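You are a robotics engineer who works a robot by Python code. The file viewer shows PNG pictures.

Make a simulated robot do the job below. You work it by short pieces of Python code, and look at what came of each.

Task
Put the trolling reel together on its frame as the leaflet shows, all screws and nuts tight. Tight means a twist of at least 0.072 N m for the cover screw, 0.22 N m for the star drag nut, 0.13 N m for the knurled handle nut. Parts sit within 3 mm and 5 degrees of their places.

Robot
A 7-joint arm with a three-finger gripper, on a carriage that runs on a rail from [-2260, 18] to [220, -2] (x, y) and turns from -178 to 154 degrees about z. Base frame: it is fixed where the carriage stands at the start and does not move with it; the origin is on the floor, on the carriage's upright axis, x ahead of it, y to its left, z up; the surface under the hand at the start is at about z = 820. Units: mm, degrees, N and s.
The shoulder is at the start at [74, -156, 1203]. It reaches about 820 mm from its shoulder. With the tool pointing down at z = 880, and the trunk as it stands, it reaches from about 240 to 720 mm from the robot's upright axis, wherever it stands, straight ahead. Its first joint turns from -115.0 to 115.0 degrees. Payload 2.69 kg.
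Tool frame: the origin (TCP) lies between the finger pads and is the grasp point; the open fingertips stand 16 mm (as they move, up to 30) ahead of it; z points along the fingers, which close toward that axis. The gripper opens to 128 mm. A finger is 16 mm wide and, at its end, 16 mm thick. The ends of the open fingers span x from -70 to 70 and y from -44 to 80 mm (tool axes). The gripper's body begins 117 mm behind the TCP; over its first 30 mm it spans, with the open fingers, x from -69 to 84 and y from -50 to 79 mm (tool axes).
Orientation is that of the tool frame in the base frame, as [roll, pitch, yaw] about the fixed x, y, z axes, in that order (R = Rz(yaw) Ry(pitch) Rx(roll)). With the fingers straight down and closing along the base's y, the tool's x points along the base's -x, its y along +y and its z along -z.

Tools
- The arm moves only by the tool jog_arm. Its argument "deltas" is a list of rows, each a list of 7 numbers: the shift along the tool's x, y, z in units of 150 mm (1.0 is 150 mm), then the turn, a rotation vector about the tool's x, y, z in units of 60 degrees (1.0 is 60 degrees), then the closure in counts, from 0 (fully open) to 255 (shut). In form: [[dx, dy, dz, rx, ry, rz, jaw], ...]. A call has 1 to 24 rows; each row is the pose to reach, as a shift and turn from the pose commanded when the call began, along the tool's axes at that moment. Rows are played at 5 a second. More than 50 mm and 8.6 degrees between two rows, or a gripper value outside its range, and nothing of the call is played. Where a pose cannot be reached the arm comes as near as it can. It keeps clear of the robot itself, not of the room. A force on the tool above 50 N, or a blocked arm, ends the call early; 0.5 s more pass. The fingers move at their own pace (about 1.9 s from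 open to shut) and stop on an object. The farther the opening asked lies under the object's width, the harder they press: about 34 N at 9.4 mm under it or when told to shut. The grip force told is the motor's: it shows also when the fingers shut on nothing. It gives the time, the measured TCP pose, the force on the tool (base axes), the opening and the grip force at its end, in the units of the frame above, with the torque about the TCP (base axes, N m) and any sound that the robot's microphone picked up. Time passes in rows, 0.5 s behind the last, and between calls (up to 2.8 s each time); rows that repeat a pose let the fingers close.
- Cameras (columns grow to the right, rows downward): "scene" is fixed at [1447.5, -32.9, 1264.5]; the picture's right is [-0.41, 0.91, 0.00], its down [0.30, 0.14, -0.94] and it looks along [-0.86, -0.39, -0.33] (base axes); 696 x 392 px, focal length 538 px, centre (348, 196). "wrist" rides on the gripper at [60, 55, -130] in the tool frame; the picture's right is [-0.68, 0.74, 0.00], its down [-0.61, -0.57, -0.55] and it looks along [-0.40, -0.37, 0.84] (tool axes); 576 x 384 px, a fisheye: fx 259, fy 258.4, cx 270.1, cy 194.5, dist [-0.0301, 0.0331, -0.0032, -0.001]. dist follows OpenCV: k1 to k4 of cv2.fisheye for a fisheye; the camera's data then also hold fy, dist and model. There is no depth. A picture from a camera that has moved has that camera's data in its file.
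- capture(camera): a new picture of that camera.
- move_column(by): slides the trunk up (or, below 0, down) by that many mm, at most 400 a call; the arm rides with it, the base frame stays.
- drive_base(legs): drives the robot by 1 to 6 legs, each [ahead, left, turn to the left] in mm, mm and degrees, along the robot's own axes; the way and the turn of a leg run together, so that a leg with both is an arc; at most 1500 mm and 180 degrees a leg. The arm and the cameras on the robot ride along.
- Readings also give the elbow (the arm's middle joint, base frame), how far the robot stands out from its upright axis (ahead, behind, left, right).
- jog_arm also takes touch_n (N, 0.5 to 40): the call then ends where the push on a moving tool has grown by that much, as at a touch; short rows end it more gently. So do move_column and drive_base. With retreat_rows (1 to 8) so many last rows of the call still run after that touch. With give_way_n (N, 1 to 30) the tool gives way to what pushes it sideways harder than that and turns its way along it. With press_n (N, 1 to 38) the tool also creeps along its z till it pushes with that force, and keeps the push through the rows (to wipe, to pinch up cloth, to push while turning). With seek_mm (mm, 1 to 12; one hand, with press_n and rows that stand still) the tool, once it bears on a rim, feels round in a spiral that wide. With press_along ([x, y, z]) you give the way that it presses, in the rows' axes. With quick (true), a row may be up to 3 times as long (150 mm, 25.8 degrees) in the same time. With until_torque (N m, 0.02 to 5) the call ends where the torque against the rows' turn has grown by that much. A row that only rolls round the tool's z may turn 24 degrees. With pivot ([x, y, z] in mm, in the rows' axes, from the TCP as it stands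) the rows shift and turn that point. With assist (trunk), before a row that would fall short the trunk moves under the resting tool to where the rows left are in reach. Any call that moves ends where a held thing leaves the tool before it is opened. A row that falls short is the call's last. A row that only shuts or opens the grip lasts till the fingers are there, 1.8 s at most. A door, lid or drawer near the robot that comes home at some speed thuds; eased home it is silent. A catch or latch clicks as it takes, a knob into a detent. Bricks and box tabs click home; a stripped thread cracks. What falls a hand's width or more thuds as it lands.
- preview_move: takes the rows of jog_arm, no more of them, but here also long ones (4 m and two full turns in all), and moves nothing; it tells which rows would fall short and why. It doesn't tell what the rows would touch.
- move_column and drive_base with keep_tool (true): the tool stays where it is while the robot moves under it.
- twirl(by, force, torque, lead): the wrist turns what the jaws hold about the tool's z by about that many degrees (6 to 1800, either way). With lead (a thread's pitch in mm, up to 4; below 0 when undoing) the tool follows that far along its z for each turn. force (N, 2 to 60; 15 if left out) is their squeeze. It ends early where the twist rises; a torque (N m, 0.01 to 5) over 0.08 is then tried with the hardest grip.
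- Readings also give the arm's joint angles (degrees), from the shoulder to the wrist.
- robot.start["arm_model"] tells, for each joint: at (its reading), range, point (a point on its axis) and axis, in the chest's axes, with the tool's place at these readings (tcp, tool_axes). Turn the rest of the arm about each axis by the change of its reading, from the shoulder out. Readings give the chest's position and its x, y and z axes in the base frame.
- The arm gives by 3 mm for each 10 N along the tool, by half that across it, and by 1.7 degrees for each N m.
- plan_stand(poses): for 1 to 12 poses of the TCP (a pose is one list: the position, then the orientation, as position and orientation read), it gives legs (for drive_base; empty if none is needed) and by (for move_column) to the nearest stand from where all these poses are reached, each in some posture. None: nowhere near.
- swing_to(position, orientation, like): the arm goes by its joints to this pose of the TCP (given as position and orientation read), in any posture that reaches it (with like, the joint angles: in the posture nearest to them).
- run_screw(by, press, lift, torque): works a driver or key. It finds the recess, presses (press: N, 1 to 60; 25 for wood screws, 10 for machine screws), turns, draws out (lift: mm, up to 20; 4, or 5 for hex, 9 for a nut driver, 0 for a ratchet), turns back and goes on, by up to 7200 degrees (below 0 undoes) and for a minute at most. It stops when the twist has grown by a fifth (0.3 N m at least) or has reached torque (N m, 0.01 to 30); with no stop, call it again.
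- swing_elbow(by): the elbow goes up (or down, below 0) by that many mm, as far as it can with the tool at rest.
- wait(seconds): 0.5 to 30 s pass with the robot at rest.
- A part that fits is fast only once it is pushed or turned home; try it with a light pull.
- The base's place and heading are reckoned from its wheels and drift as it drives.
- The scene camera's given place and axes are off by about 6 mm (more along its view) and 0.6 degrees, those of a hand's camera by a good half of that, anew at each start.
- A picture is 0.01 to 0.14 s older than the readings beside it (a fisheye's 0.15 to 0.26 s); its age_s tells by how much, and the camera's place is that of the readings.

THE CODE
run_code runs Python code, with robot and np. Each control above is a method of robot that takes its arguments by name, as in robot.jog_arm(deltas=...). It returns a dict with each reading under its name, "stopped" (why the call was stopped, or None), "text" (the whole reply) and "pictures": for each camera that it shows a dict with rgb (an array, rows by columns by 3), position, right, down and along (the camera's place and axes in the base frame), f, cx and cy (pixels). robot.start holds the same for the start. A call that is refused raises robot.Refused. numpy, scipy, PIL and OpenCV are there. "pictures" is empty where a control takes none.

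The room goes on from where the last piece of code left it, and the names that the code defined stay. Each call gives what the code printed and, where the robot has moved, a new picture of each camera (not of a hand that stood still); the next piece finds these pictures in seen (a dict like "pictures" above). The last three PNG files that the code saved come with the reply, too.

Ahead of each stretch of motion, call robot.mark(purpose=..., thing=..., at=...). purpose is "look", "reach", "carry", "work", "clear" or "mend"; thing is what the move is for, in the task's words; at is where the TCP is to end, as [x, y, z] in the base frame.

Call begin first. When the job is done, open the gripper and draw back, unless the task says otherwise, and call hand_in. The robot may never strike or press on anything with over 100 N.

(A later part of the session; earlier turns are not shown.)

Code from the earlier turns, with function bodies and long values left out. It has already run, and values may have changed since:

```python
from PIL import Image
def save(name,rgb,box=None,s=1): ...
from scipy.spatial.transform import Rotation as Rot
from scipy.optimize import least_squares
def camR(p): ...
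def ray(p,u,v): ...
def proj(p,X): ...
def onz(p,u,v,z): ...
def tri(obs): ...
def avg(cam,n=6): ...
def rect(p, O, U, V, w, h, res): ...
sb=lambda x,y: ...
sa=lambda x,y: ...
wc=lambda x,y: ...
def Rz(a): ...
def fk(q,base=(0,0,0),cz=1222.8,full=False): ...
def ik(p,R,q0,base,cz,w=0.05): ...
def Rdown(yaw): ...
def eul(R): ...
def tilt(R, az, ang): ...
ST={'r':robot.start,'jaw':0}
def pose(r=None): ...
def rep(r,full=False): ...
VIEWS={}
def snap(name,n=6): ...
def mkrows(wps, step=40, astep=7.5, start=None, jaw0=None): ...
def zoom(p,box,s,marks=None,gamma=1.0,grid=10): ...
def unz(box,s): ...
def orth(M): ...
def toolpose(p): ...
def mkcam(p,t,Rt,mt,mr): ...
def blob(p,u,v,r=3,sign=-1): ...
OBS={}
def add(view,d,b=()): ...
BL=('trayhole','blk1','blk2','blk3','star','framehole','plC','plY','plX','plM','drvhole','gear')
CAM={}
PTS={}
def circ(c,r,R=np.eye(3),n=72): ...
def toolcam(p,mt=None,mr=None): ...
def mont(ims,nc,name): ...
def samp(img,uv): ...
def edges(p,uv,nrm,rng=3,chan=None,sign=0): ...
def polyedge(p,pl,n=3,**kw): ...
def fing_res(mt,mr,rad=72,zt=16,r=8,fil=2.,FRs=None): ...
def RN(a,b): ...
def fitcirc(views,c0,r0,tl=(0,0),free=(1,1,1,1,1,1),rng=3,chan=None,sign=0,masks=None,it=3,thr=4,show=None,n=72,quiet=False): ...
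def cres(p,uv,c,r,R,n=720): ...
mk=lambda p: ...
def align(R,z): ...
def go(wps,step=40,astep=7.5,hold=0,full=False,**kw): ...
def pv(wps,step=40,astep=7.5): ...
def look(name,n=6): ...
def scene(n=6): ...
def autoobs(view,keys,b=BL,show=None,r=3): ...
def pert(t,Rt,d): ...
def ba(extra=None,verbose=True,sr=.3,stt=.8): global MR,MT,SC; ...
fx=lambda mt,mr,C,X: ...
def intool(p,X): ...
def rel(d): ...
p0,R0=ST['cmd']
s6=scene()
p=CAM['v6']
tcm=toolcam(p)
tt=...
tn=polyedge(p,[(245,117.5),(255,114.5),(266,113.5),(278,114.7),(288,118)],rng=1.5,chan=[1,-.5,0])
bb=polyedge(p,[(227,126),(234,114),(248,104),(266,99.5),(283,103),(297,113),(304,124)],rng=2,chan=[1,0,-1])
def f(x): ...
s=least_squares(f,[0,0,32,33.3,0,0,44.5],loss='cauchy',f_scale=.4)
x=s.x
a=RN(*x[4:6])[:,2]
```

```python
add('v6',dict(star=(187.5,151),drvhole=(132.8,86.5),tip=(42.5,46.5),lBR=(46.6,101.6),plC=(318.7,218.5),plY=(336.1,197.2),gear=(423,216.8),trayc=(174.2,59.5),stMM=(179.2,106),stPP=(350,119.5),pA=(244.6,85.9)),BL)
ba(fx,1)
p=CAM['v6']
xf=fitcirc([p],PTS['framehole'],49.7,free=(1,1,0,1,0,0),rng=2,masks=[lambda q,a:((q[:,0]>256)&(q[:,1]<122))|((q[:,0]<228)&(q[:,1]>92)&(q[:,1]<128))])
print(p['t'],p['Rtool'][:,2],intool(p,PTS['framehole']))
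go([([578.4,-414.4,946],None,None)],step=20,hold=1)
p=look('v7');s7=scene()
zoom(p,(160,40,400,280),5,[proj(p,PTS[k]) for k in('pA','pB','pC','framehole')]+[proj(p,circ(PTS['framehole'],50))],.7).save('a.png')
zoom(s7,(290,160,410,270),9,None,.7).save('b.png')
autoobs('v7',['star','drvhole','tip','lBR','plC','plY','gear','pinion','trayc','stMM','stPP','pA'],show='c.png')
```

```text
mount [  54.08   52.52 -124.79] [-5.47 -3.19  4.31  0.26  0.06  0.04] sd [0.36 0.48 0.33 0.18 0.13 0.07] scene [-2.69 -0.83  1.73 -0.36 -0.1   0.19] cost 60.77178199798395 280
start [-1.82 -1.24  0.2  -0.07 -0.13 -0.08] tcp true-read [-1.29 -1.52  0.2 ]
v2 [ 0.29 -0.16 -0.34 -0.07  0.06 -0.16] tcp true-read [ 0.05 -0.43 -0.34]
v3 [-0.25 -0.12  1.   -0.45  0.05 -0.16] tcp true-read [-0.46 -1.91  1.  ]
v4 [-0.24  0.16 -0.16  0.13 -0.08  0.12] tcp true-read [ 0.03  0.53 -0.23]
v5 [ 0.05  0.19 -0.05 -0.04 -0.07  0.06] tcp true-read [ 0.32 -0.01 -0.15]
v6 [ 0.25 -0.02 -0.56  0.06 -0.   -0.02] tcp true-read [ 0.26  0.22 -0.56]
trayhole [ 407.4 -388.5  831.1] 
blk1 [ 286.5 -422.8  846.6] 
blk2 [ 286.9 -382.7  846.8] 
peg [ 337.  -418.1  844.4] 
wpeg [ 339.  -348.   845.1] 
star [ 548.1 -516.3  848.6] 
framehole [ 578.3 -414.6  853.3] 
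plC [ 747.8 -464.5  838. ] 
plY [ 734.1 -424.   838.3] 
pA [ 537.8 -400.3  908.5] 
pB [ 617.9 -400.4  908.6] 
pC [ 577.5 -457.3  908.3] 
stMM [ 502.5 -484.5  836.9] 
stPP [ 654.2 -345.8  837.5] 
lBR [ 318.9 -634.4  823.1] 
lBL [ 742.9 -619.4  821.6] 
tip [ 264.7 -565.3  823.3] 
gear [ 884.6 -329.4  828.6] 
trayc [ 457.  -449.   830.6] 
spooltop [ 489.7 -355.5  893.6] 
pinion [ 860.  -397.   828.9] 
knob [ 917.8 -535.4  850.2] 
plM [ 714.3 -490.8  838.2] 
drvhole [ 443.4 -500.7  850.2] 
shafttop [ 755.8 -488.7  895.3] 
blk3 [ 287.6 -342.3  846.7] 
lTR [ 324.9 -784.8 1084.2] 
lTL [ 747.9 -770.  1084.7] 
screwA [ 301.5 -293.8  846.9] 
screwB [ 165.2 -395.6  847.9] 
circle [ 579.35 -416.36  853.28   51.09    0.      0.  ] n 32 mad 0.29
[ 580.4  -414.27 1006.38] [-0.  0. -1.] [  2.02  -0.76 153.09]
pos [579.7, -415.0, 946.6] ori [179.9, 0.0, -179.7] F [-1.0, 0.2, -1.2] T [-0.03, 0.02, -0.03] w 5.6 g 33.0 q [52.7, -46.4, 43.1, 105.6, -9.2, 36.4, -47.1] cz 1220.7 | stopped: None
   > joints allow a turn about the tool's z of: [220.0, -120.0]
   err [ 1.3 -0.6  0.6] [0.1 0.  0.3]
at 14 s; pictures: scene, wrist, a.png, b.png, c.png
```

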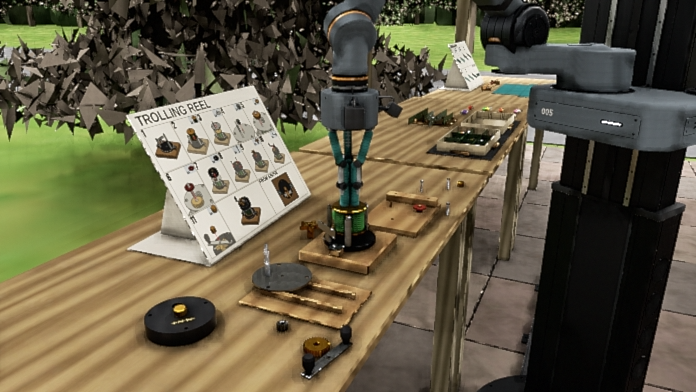

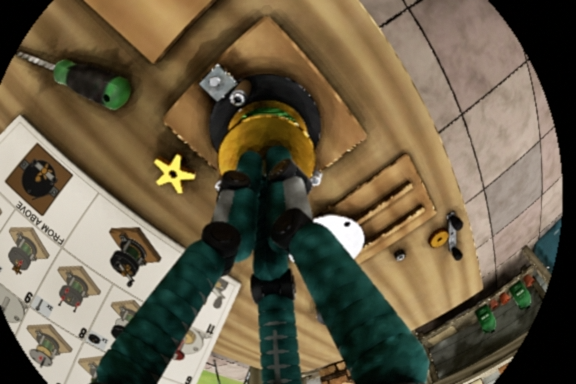

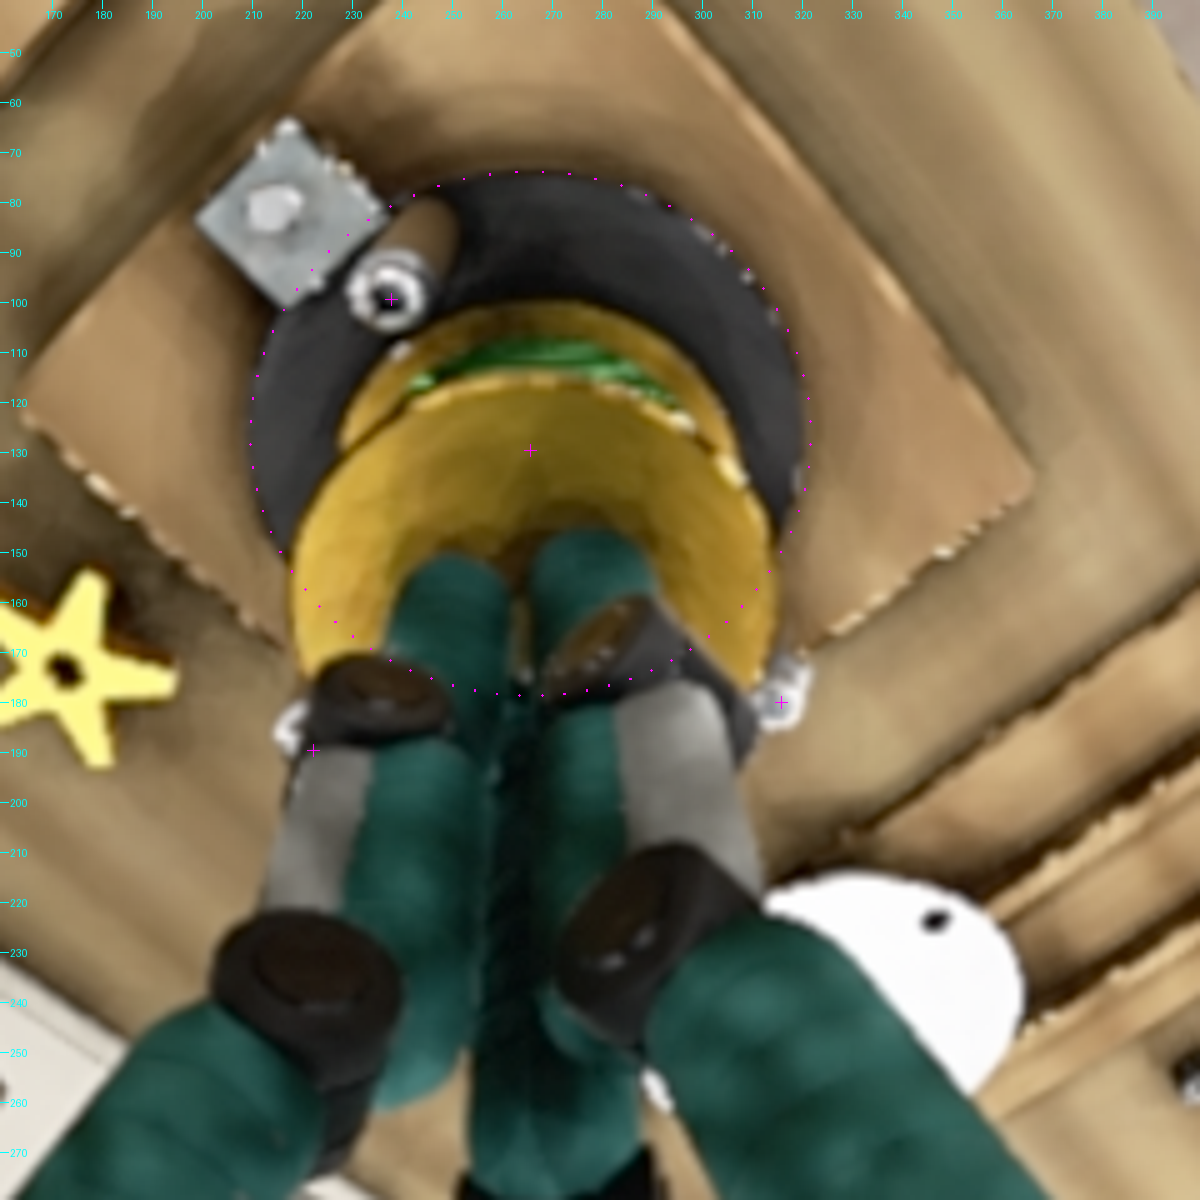

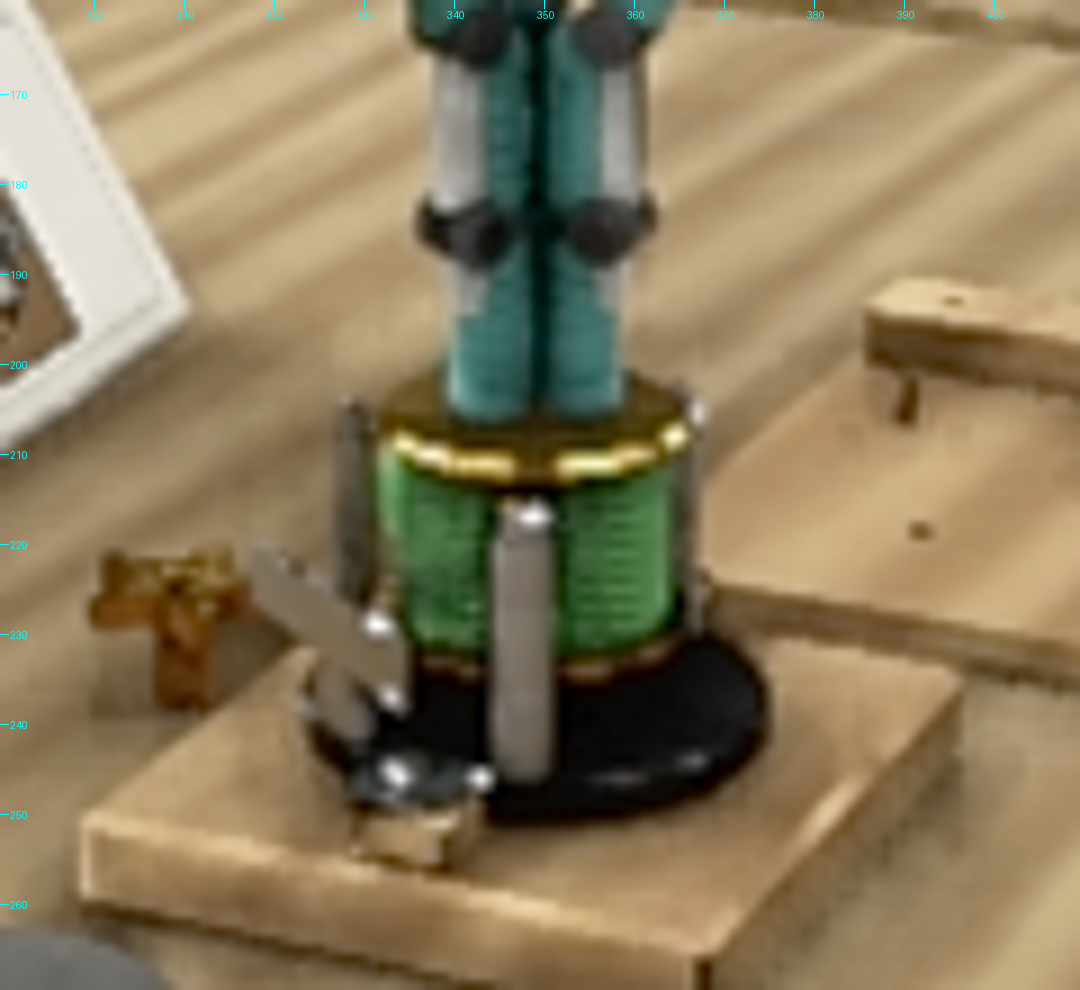

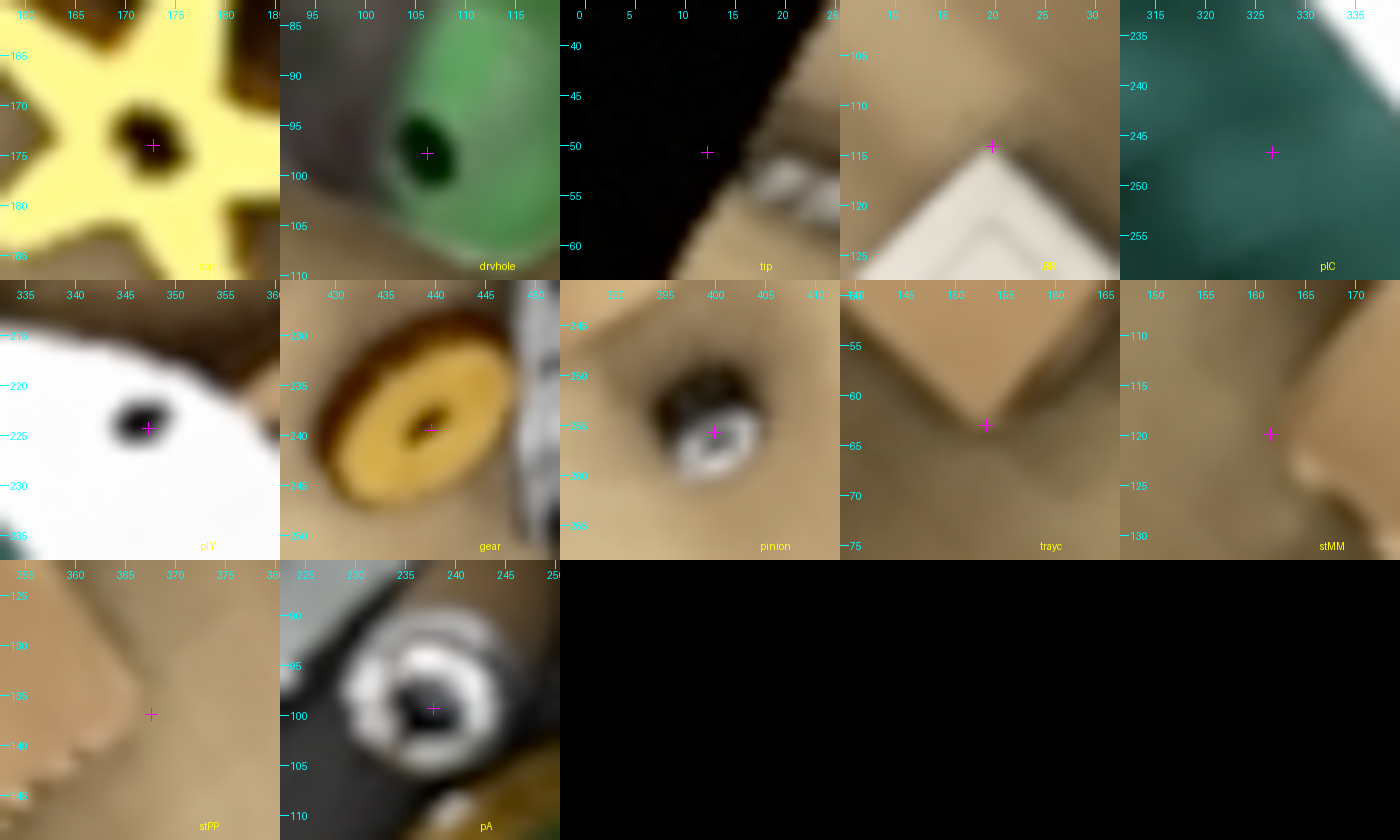

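```python
add('v7',dict(star=(172.4,173.9),drvhole=(106.1,97.5),lBR=(19.8,113.8),plY=(346.6,223.8),gear=(439.2,239.2),trayc=(152.8,63.2),pA=(237,99.5)),('drvhole','plY','gear'))
go([([577.0,-414.2,941],None,None,3),([577.0,-414.2,925],None,None,2)],touch_n=4)
```

```text
pos [578.0, -413.0, 939.2] ori [179.9, -0.1, -179.7] F [-0.7, 0.7, -0.7] T [-0.02, 0.04, -0.01] w 5.6 g 33.4 q [52.8, -46.6, 44.2, 106.0, -8.9, 34.7, -46.4] cz 1220.7 | stopped: stopped in row 6: the force on the tool changed by as much as was asked; the commanded pose now lies on the row's line, as far along as the tool got
   > joints allow a turn about the tool's z of: [220.0, -120.0]
   > stopped in row 6: the force on the tool changed by as much as was asked; the commanded pose now lies on the row's line, as far along as the tool got
   err [ 1.   1.2 14.2] [0.1 0.1 0.3]
at 16 s; pictures: scene, wrist
```

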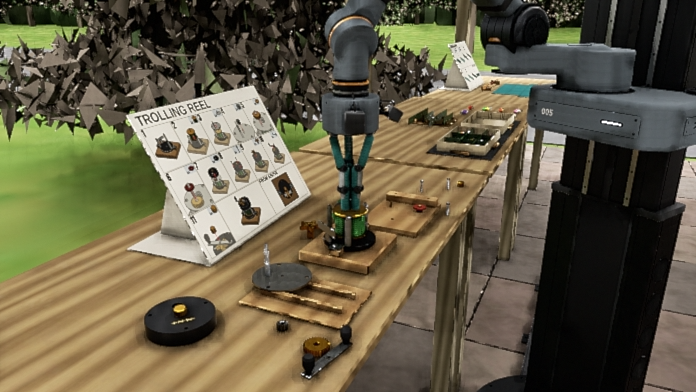

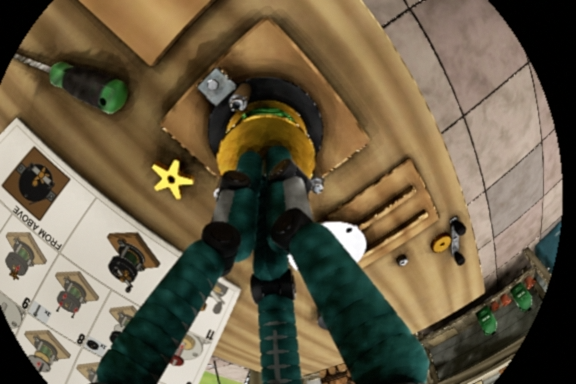

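```python
def go(wps,step=40,astep=7.5,hold=0,full=False,**kw):
    rows=mkrows(wps,step,astep,start=ST['cmd']);rows+=[rows[-1]]*hold
    assert len(rows)<=24,len(rows)
    r=robot.jog_arm(deltas=rows,**kw)
    p0,R0=ST['cmd'];T=[(p0,R0)]+[(p0+R0@np.array(l[:3])*150,R0@Rot.from_rotvec(np.radians(np.array(l[3:6])*60)).as_matrix()) for l in rows];tgt=T[-1];jw=rows[-1][6]
    rep(r,full);p,R=pose()
    if r['stopped']:
        import re
        m=re.search(r'row (\d+)',r['stopped'])
        if m and "row's line" in r['stopped']:
            i=int(m.group(1));d=T[i][0]-T[i-1][0];jw=rows[i-1][6]
            a=(p-T[i-1][0])@d/max(d@d,1e-6);tgt=(T[i-1][0]+a*d,T[i][1] if np.linalg.norm(d)<1e-3 else T[i-1][1]@Rot.from_rotvec(Rot.from_matrix(T[i-1][1].T@T[i][1]).as_rotvec()*a).as_matrix())
        else: tgt=(p,R)
    elif 'seek_mm' in kw or 'give_way_n' in kw: tgt=(p,R)
    elif 'press_n' in kw: 
        z=tgt[1][:,2];tgt=(tgt[0]+z*((p-tgt[0])@z+0.3*kw['press_n']),tgt[1])
    print('   err',(p-tgt[0]).round(1),np.degrees(Rot.from_matrix(R@tgt[1].T).as_rotvec()).round(2))
    ST['cmd']=tgt;ST['jaw']=jw
    return r
ST['cmd']=(np.array([577,-414.2,939.2]),Rdown(180))
go([([577.2,-415.4,939.6],None,None)])
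go([(None,None,None)],hold=3,press_n=8,seek_mm=4)
```

```text
pos [579.5, -415.4, 938.3] ori [179.8, -0.1, -179.7] F [0.3, -0.3, -2.0] T [0.0, 0.0, -0.02] w 5.6 g 32.9 q [52.8, -46.5, 44.2, 105.8, -8.8, 35.0, -46.8] cz 1220.7 | stopped: None
   > joints allow a turn about the tool's z of: [230.0, -120.0]
   err [ 2.3  0.  -1.3] [0.2 0.1 0.3]
pos [574.6, -413.2, 931.0] ori [-179.4, 1.1, -178.4] F [7.1, -3.3, 7.3] T [-0.17, -0.32, 0.05] w 5.6 g 32.6 q [53.5, -46.8, 44.2, 109.1, -6.8, 29.4, -47.4] cz 1220.8 | stopped: None
   > mean force: [-1.69, 0.35, 6.21]
   > joints allow a turn about the tool's z of: [230.0, -120.0]
   > the tool went since the first touch: [-4.6, 1.3, -0.2]
   err [0. 0. 0.] [0. 0. 0.]
at 34 s; pictures: scene, wrist
```

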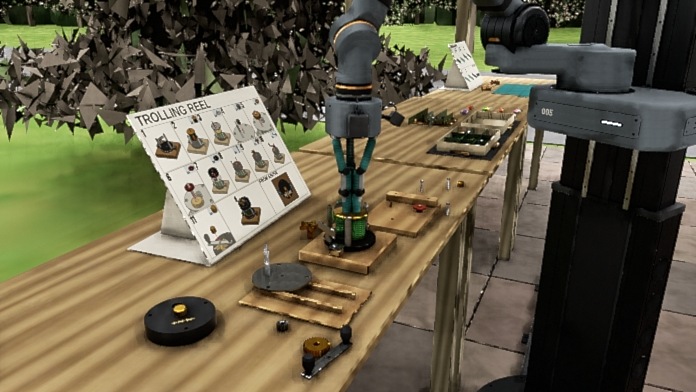

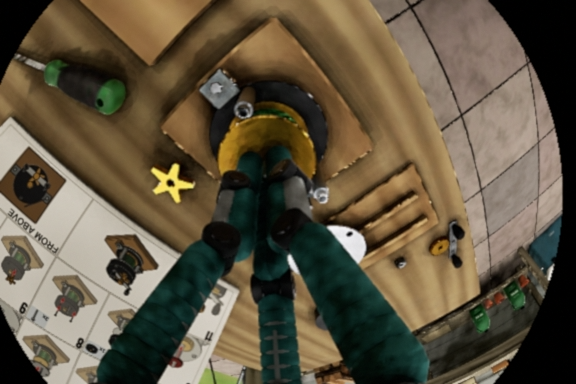

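```python
ST['cmd']=(np.array([573.0,-412.6,929.2]),Rdown(180))
go([([577.6,-414.6,931],None,None)],step=2.5,hold=1)
p=look('v8');s8=scene()
zoom(p,(160,40,400,280),5,[proj(p,PTS[k]) for k in('pA','pB','pC','framehole')]+[proj(p,circ(PTS['framehole'],50))],.7).save('a.png')
zoom(s8,(290,160,410,270),9,None,.7).save('b.png')
```

```text
pos [574.0, -413.6, 930.3] ori [-180.0, 0.5, -178.7] F [4.2, -0.6, 2.8] T [0.02, -0.16, 0.01] w 5.6 g 32.7 q [52.8, -45.9, 44.8, 107.7, -7.3, 31.3, -48.0] cz 1220.7 | stopped: None
   > joints allow a turn about the tool's z of: [230.0, -120.0]
   err [-3.6  1.  -0.7] [ 0.01 -0.5   1.3 ]
at 35 s; pictures: scene, wrist, a.png, b.png
```

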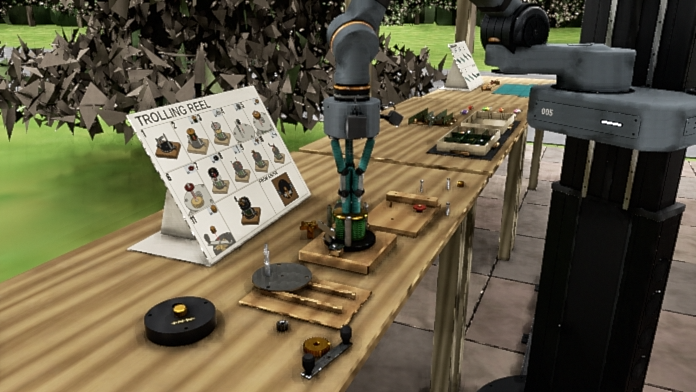

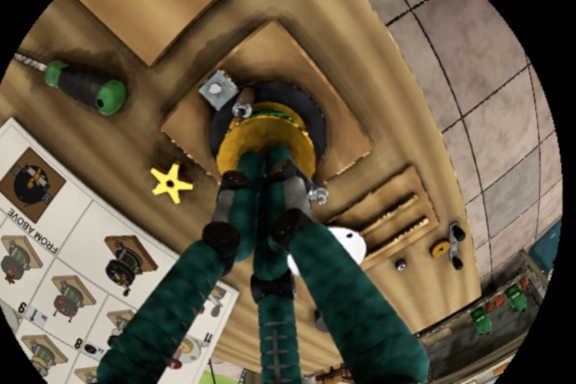

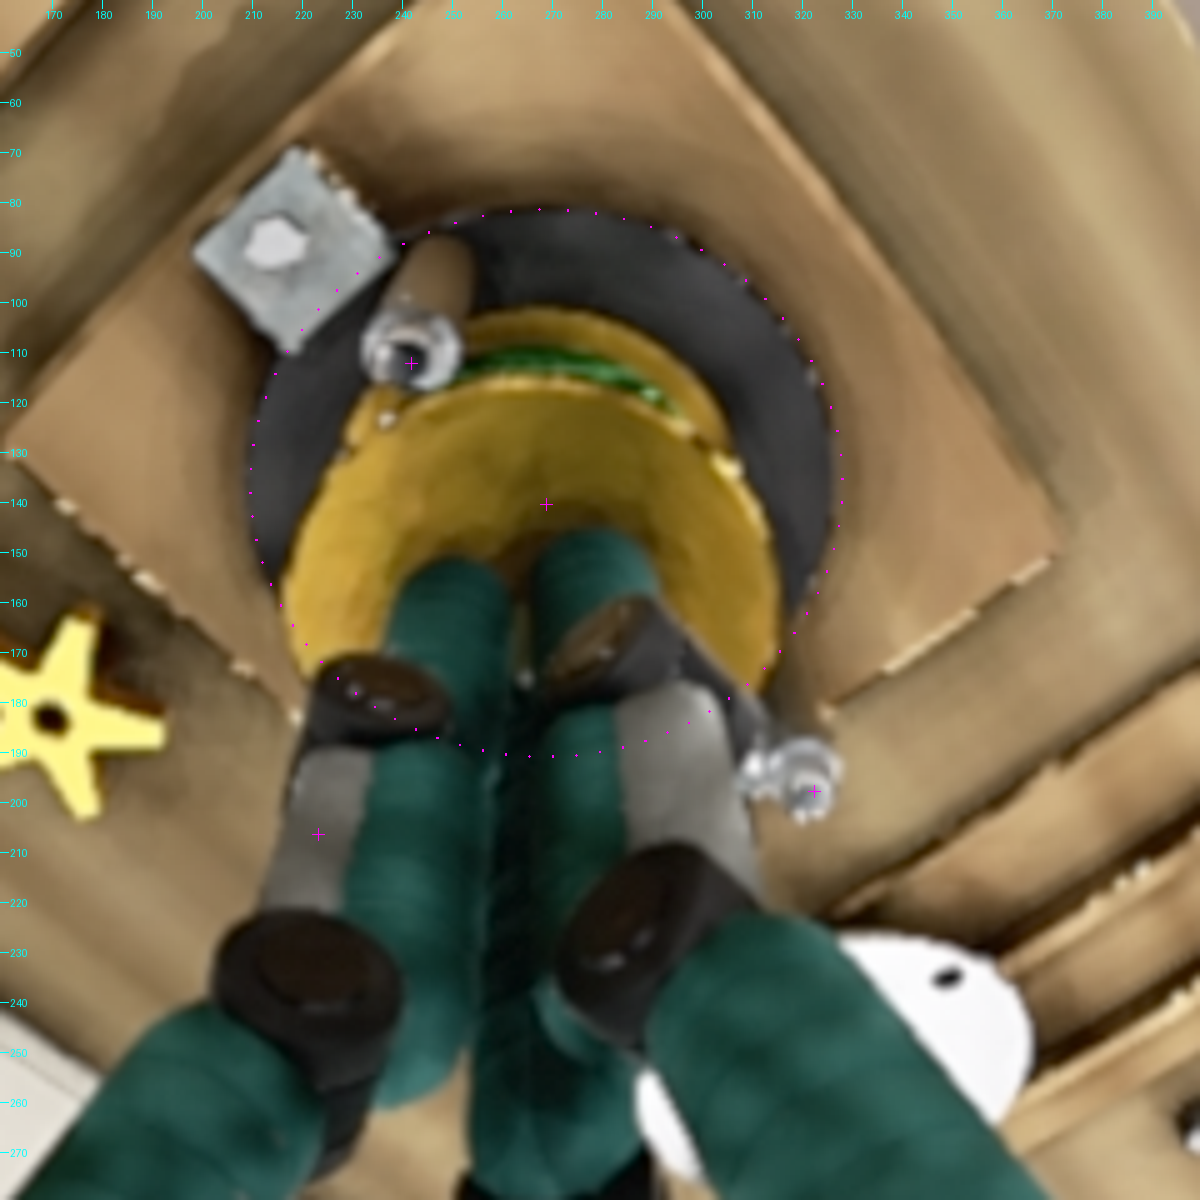

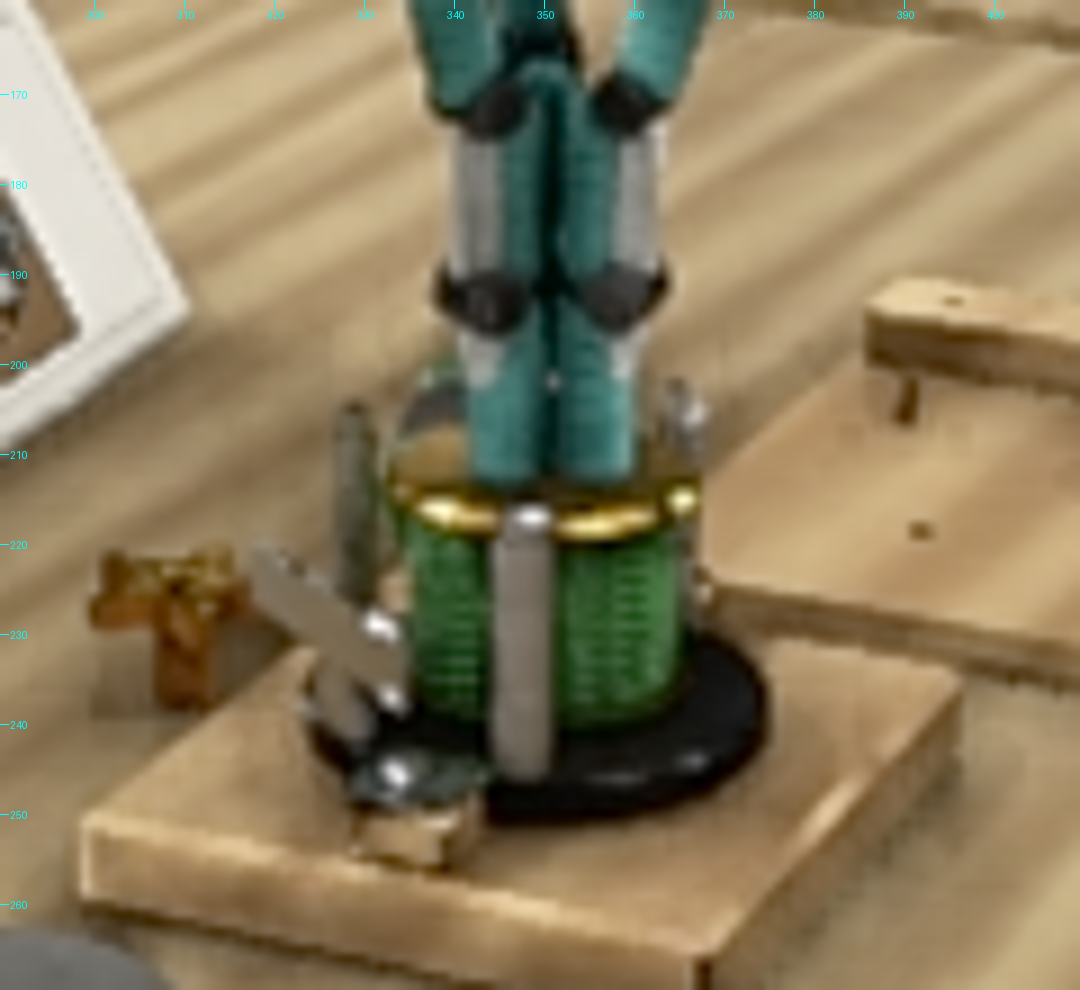

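```python
ST['cmd']=(np.array([573.0,-413.4,929.3]),Rdown(181))
go([([577.9,-414.7,930.2],None,None)],step=2.5,hold=1)
p=look('v8');s8=scene()
zoom(p,(160,40,400,280),5,[proj(p,PTS[k]) for k in('pA','pB','pC','framehole')]+[proj(p,circ(PTS['framehole'],50))],.7).save('a.png')
```

```text
pos [575.5, -414.4, 930.4] ori [179.8, -0.1, -178.8] F [0.0, -0.6, -0.7] T [-0.09, 0.07, -0.02] w 5.6 g 33.1 q [52.1, -45.5, 45.0, 107.1, -8.3, 32.4, -47.1] cz 1220.7 | stopped: None
   > joints allow a turn about the tool's z of: [230.0, -120.0]
   err [-2.4  0.3  0.2] [0.2 0.1 0.2]
at 36 s; pictures: scene, wrist, a.png
```

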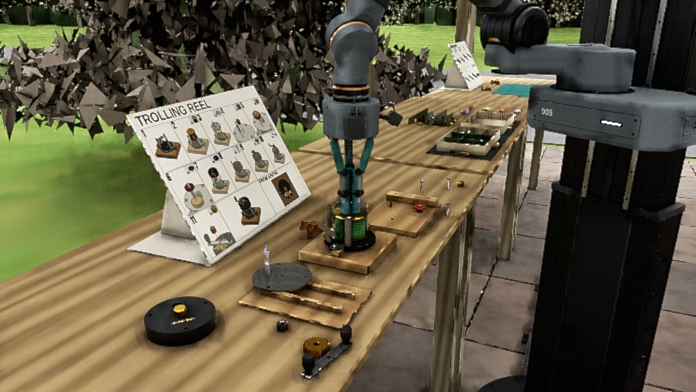

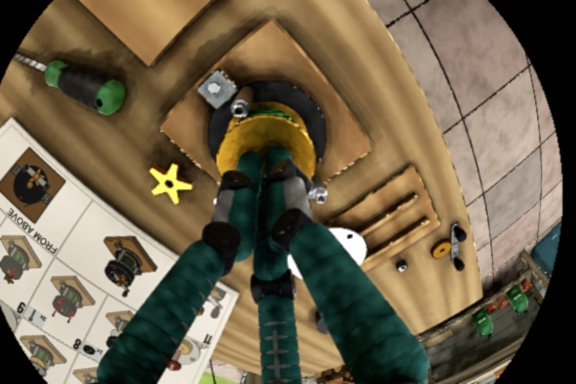

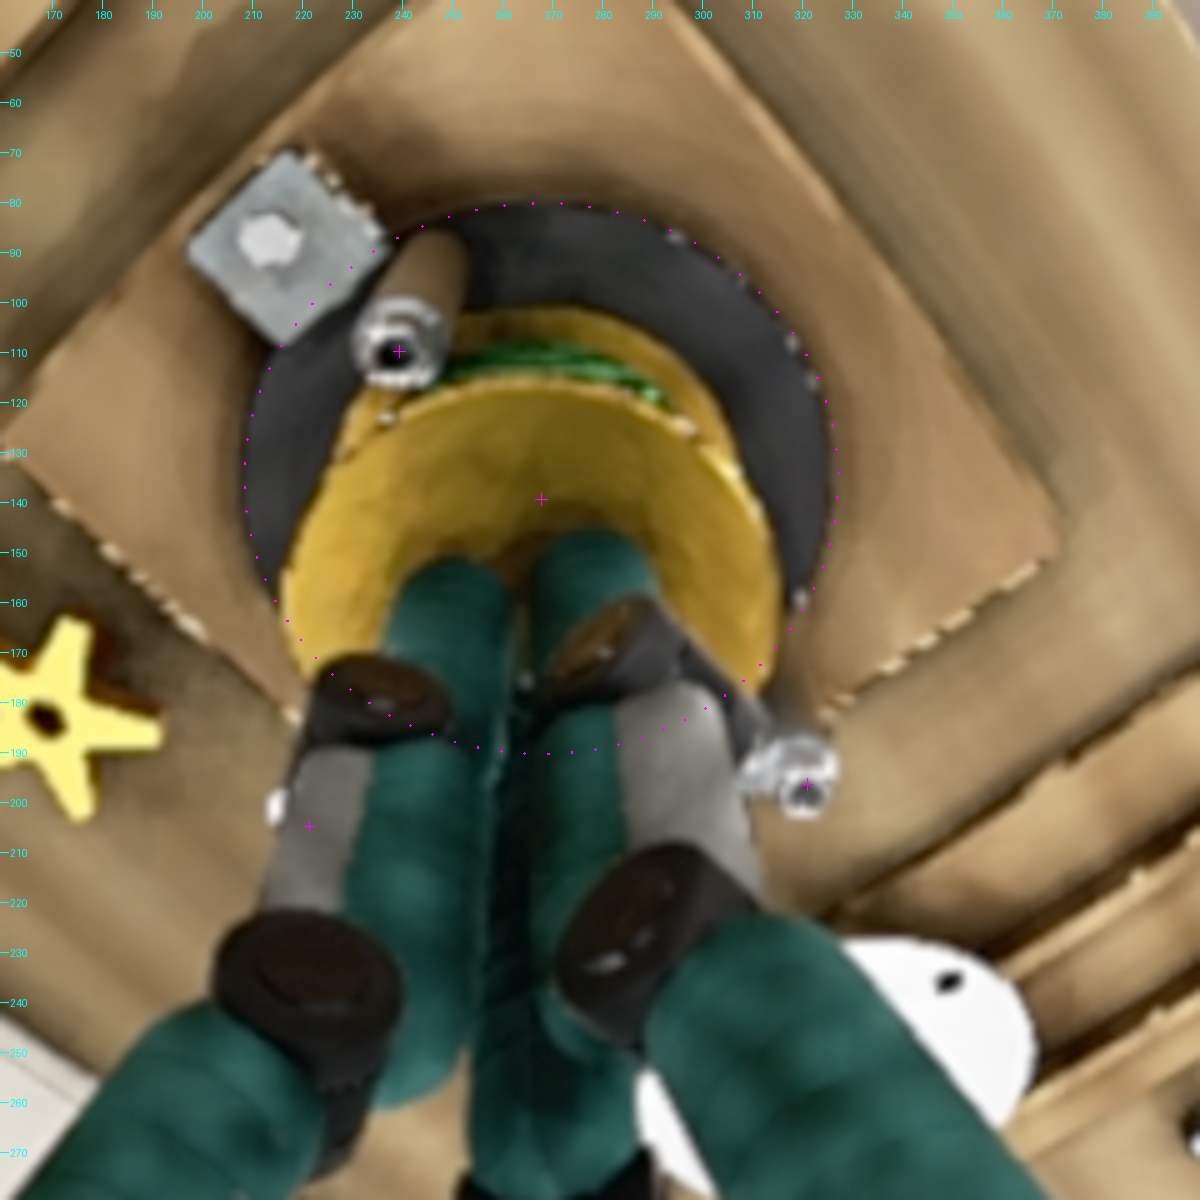

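```python
robot.mark(purpose='clear',thing='spool',at=[585,-416,975])
ST['cmd']=(np.array([576.5,-414.5,930.3]),Rdown(181.1))
go([([578.3,-414.7,930.6],None,225),([578.3,-414.7,931.5],None,190),([578.3,-414.7,933],None,160),([580,-415,975],Rdown(174),100)],step=20)
p=look('v9');s9=scene()
zoom(p,(160,40,400,280),5,[proj(p,PTS[k]) for k in('pA','pB','pC','framehole')]+[proj(p,circ(PTS['framehole'],50)),proj(p,[578.3,-414.6,921])],.7).save('a.png')
zoom(s9,(290,160,410,270),9,None,.7).save('b.png')
autoobs('v9',['star','drvhole','tip','lBR','plC','plY','plM','gear','pinion','trayc','stMM','stPP','pA','pB','pC'],show='c.png')
```

```text
pos [580.8, -416.2, 973.0] ori [-179.9, 0.0, 174.3] F [0.2, -0.3, 0.1] T [0.03, 0.0, -0.02] w 77.0 g 0.1 q [50.5, -43.6, 38.5, 106.7, -10.5, 40.4, -42.6] cz 1220.7 | stopped: None
   > joints allow a turn about the tool's z of: [220.0, -130.0]
   err [ 0.8 -1.2 -2. ] [-0.1   0.01  0.3 ]
at 38 s; pictures: scene, wrist, a.png, b.png, c.png
```

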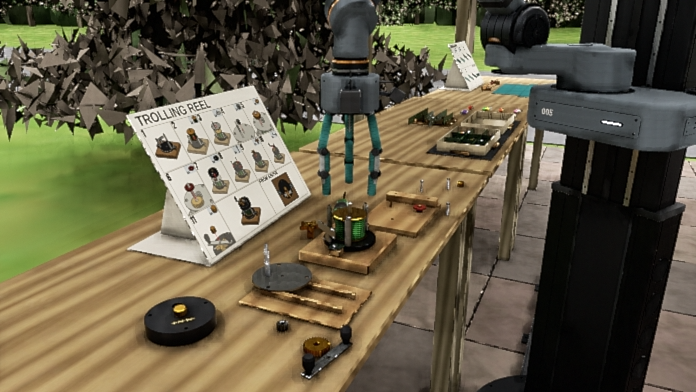

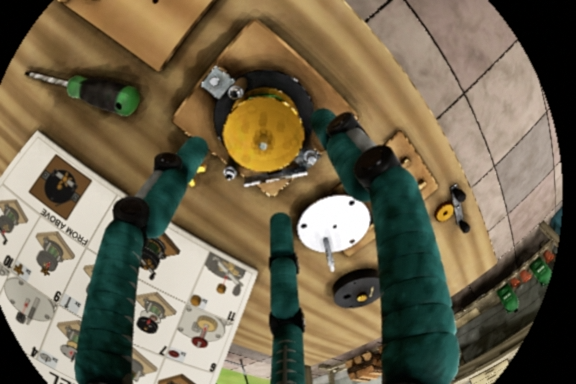

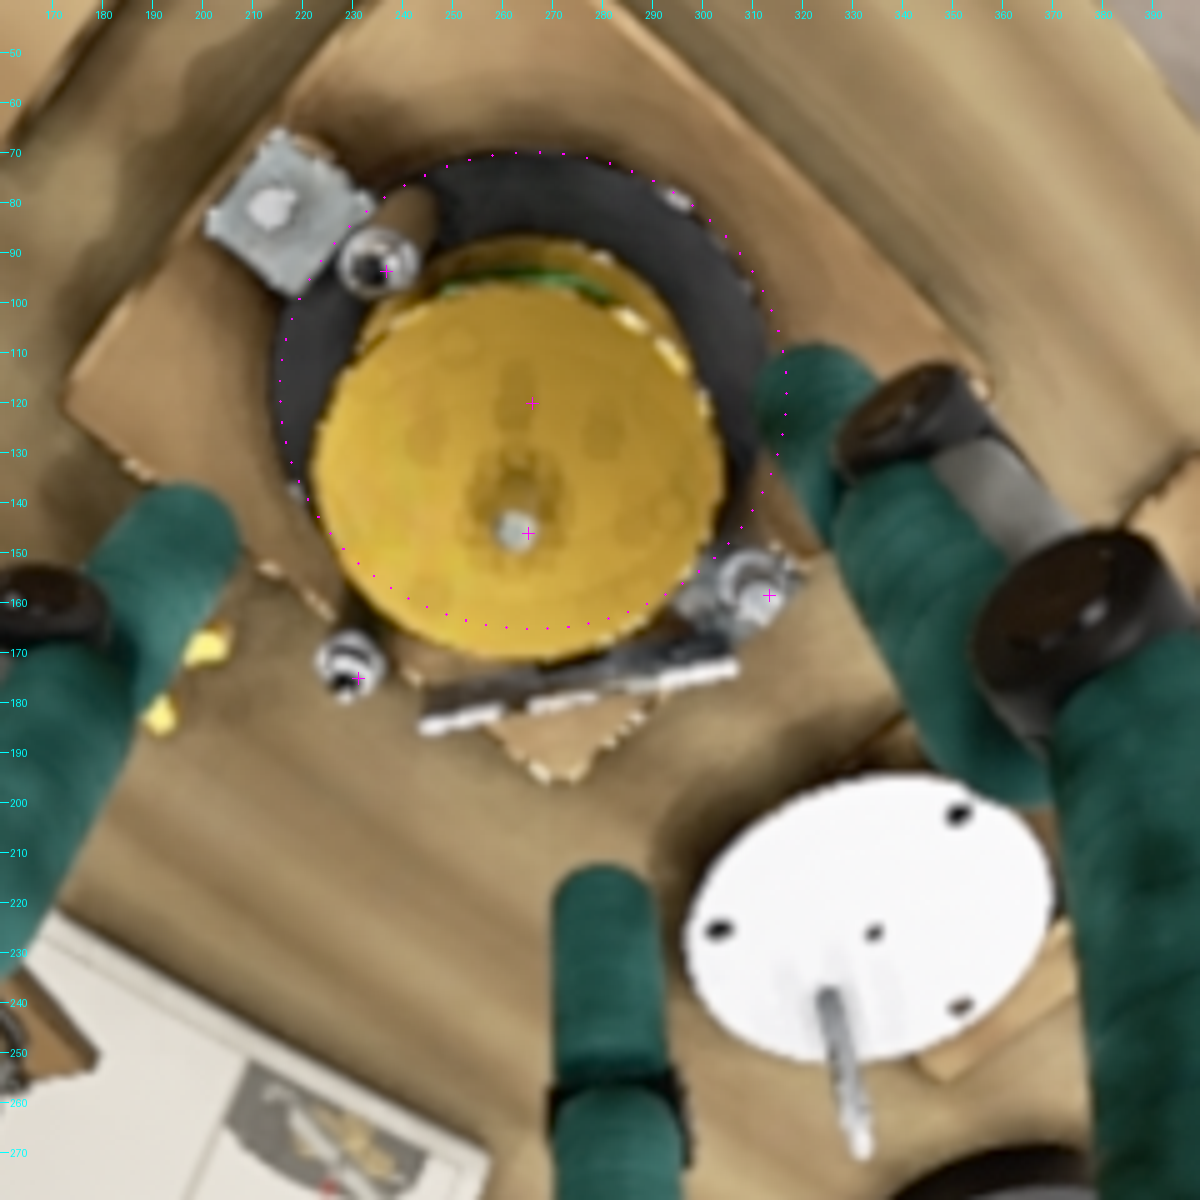

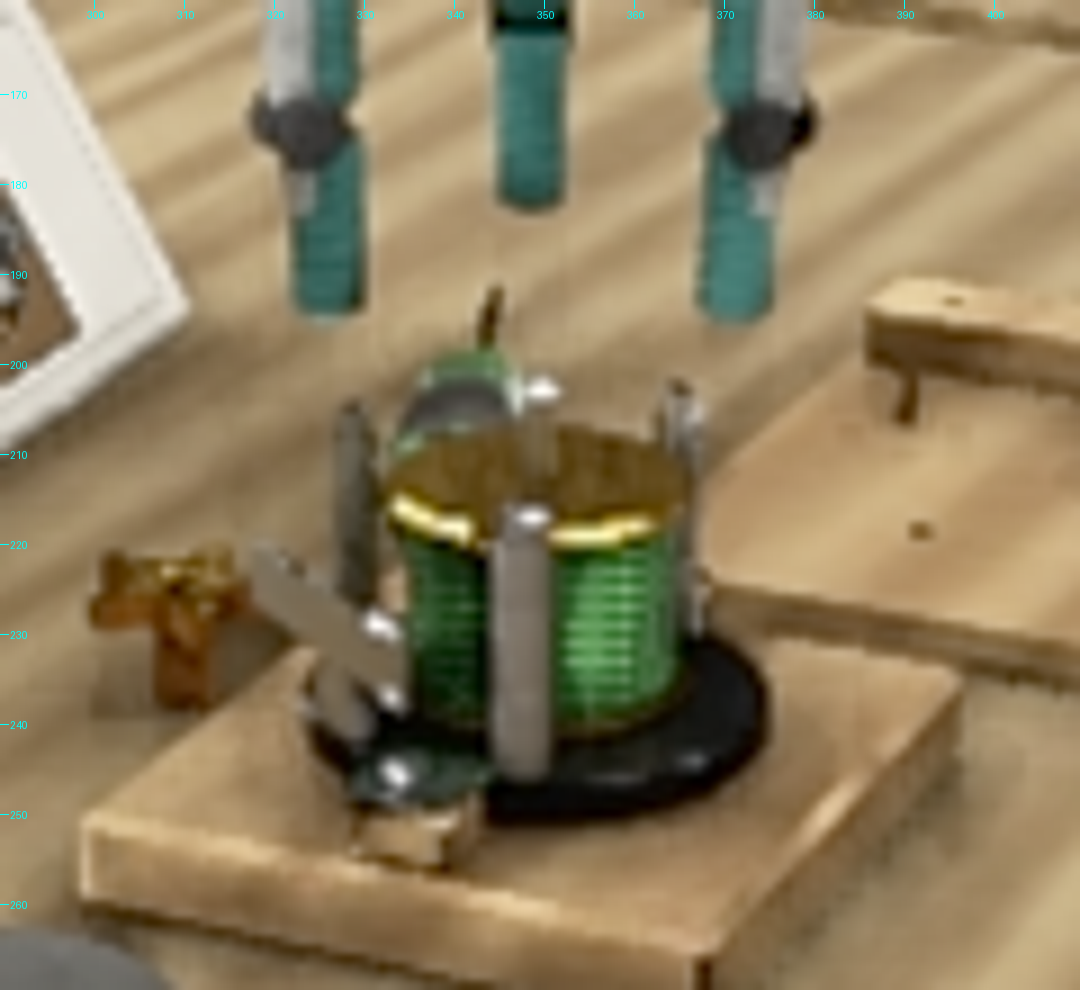

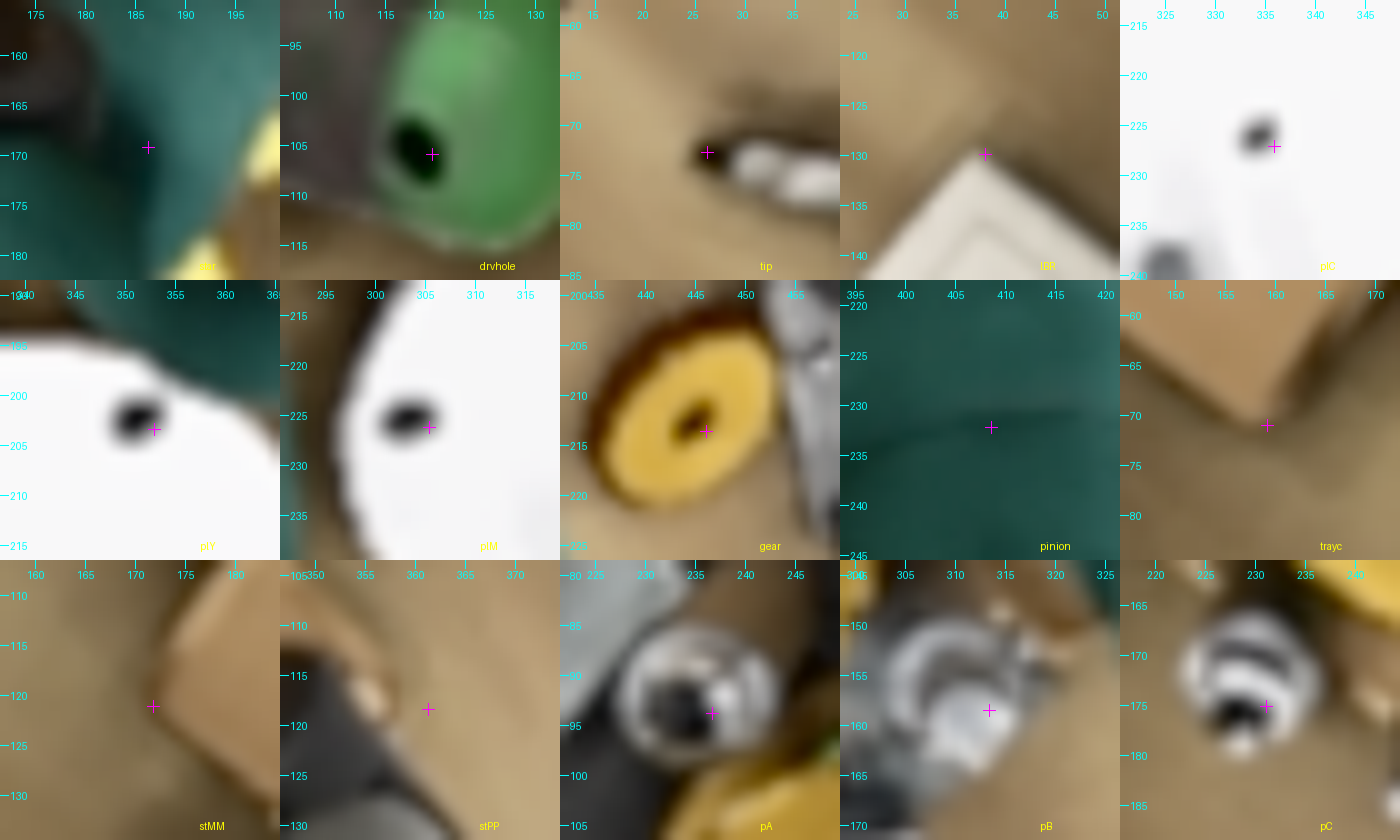

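```python
add('v9',dict(drvhole=(118.3,105.3),tip=(24.7,72.8),lBR=(37.2,129.2),plC=(334.2,226.1),plY=(351.2,202.3),plM=(303.2,225.3),plX=(351.6,240.8),gear=(444.8,212.8),trayc=(158.2,71.3),pA=(234,93.3),pB=(311.2,160.3),pC=(228.3,175.9),spindle=(262.6,145.6),shafttop=(331.6,269.3)),BL)
add('scene',dict(plX=sb(191,609),spindle=(349.3,202.6)),BL)
add('v8',dict(pA=(238,110.3),pB=(320.6,198.2),star=(168.6,183.1),plY=(349.3,236)),('plY',))
OBS['pB']['v4']=(np.array([322.3,318.2]),.9)
ba(fx,1)
for k in('pA','pB','pC'):
    d=PTS[k]-PTS['framehole'];print(k,np.hypot(*d[:2]).round(1),np.degrees(np.arctan2(d[1],d[0])).round(1))
for k in('plY','plM','plX','shafttop'):
    d=PTS[k]-PTS['plC'];print(k,np.hypot(*d[:2]).round(1),np.degrees(np.arctan2(d[1],d[0])).round(1))
xp=fitcirc([CAM['v9'],CAM['v3'],s9],PTS['plC'],50,rng=2,show='b.png')
Image.fromarray(rect(CAM['v7'],[880,-560,835],[-1,0,0],[0,1,0],240,260,0.3)).save('a.png')
Image.fromarray(rect(s9,[880,-560,835],[-1,0,0],[0,1,0],240,260,0.3)).save('c.png')
pv([([748,-464,945],Rdown(100),20),([748,-464,856],None,None)])
```

```text
mount [  54.03   52.54 -124.78] [-5.52 -3.18  4.32  0.26  0.04  0.03] sd [0.35 0.47 0.32 0.18 0.13 0.07] scene [-3.19 -1.29  2.23 -0.35 -0.06  0.21] cost 73.23256439031451 328
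start [-2.12 -1.25  0.22 -0.08 -0.12 -0.09] tcp true-read [-1.65 -1.58  0.22]
v2 [ 0.26 -0.24 -0.35 -0.08  0.11 -0.18] tcp true-read [-0.2  -0.58 -0.35]
v3 [-0.28 -0.22  0.92 -0.46  0.1  -0.18] tcp true-read [-0.66 -2.04  0.92]
v4 [-0.32 -0.02 -0.3   0.13 -0.04  0.1 ] tcp true-read [-0.2   0.38 -0.32]
v5 [-0.01  0.09 -0.18 -0.03 -0.03  0.04] tcp true-read [ 0.1  -0.1  -0.23]
v6 [ 0.18 -0.17 -0.86  0.05  0.04 -0.01] tcp true-read [ 0.02  0.02 -0.86]
v7 [-0.11  0.06  0.48  0.02 -0.03  0.  ] tcp true-read [0.02 0.15 0.48]
v8 [-0.02  0.1  -0.25  0.01 -0.02 -0.05] tcp true-read [ 0.07  0.13 -0.25]
v9 [ 0.42  0.47  0.32  0.06 -0.16  0.05] tcp true-read [1.08 0.69 0.32]
trayhole [ 407.  -388.6  830.8] 
blk1 [ 286.  -423.   846.5] 
blk2 [ 286.4 -382.9  846.7] 
peg [ 336.5 -418.3  844.2] 
wpeg [ 338.5 -348.1  844.9] 
star [ 547.6 -516.6  848.4] 
framehole [ 578.  -414.9  852.9] 
plC [ 747.1 -464.7  837.8] 
plY [ 733.3 -424.2  838.2] 
pA [ 537.4 -400.7  908.9] 
pB [ 619.1 -401.6  908.3] 
pC [ 577.4 -458.5  908.2] 
stMM [ 502.1 -484.8  836.7] 
stPP [ 653.7 -346.   837.4] 
lBR [ 318.3 -634.6  823. ] 
lBL [ 742.3 -619.7  821.4] 
tip [ 264.1 -565.6  823.3] 
gear [ 883.6 -329.6  828.4] 
trayc [ 456.7 -449.5  829.9] 
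spooltop [ 489.4 -355.6  893.6] 
pinion [ 859.3 -397.4  828.8] 
knob [ 917.1 -535.9  850.1] 
plM [ 713.4 -491.1  837.9] 
drvhole [ 443.  -501.   849.9] 
shafttop [ 754.6 -489.   894.8] 
blk3 [ 287.2 -342.5  846.5] 
lTR [ 324.4 -784.9 1084.3] 
lTL [ 747.3 -770.2 1084.8] 
screwA [ 301.  -293.9  846.7] 
screwB [ 164.7 -395.7  847.6] 
plX [ 793.1 -466.   833.2] 
spindle [ 578.2 -415.2  919.9] 
pA 43.0 160.7
pB 43.2 18.0
pC 43.6 -90.8
plY 42.8 108.8
plM 42.9 -141.9
plX 46.0 -1.7
shafttop 25.4 -72.9
circle [ 747.56 -464.82  836.92   50.89    0.4    -0.19] n 212 mad 0.19
every row is in reach
at 38 s; pictures: scene, wrist, b.png, a.png, c.png
```

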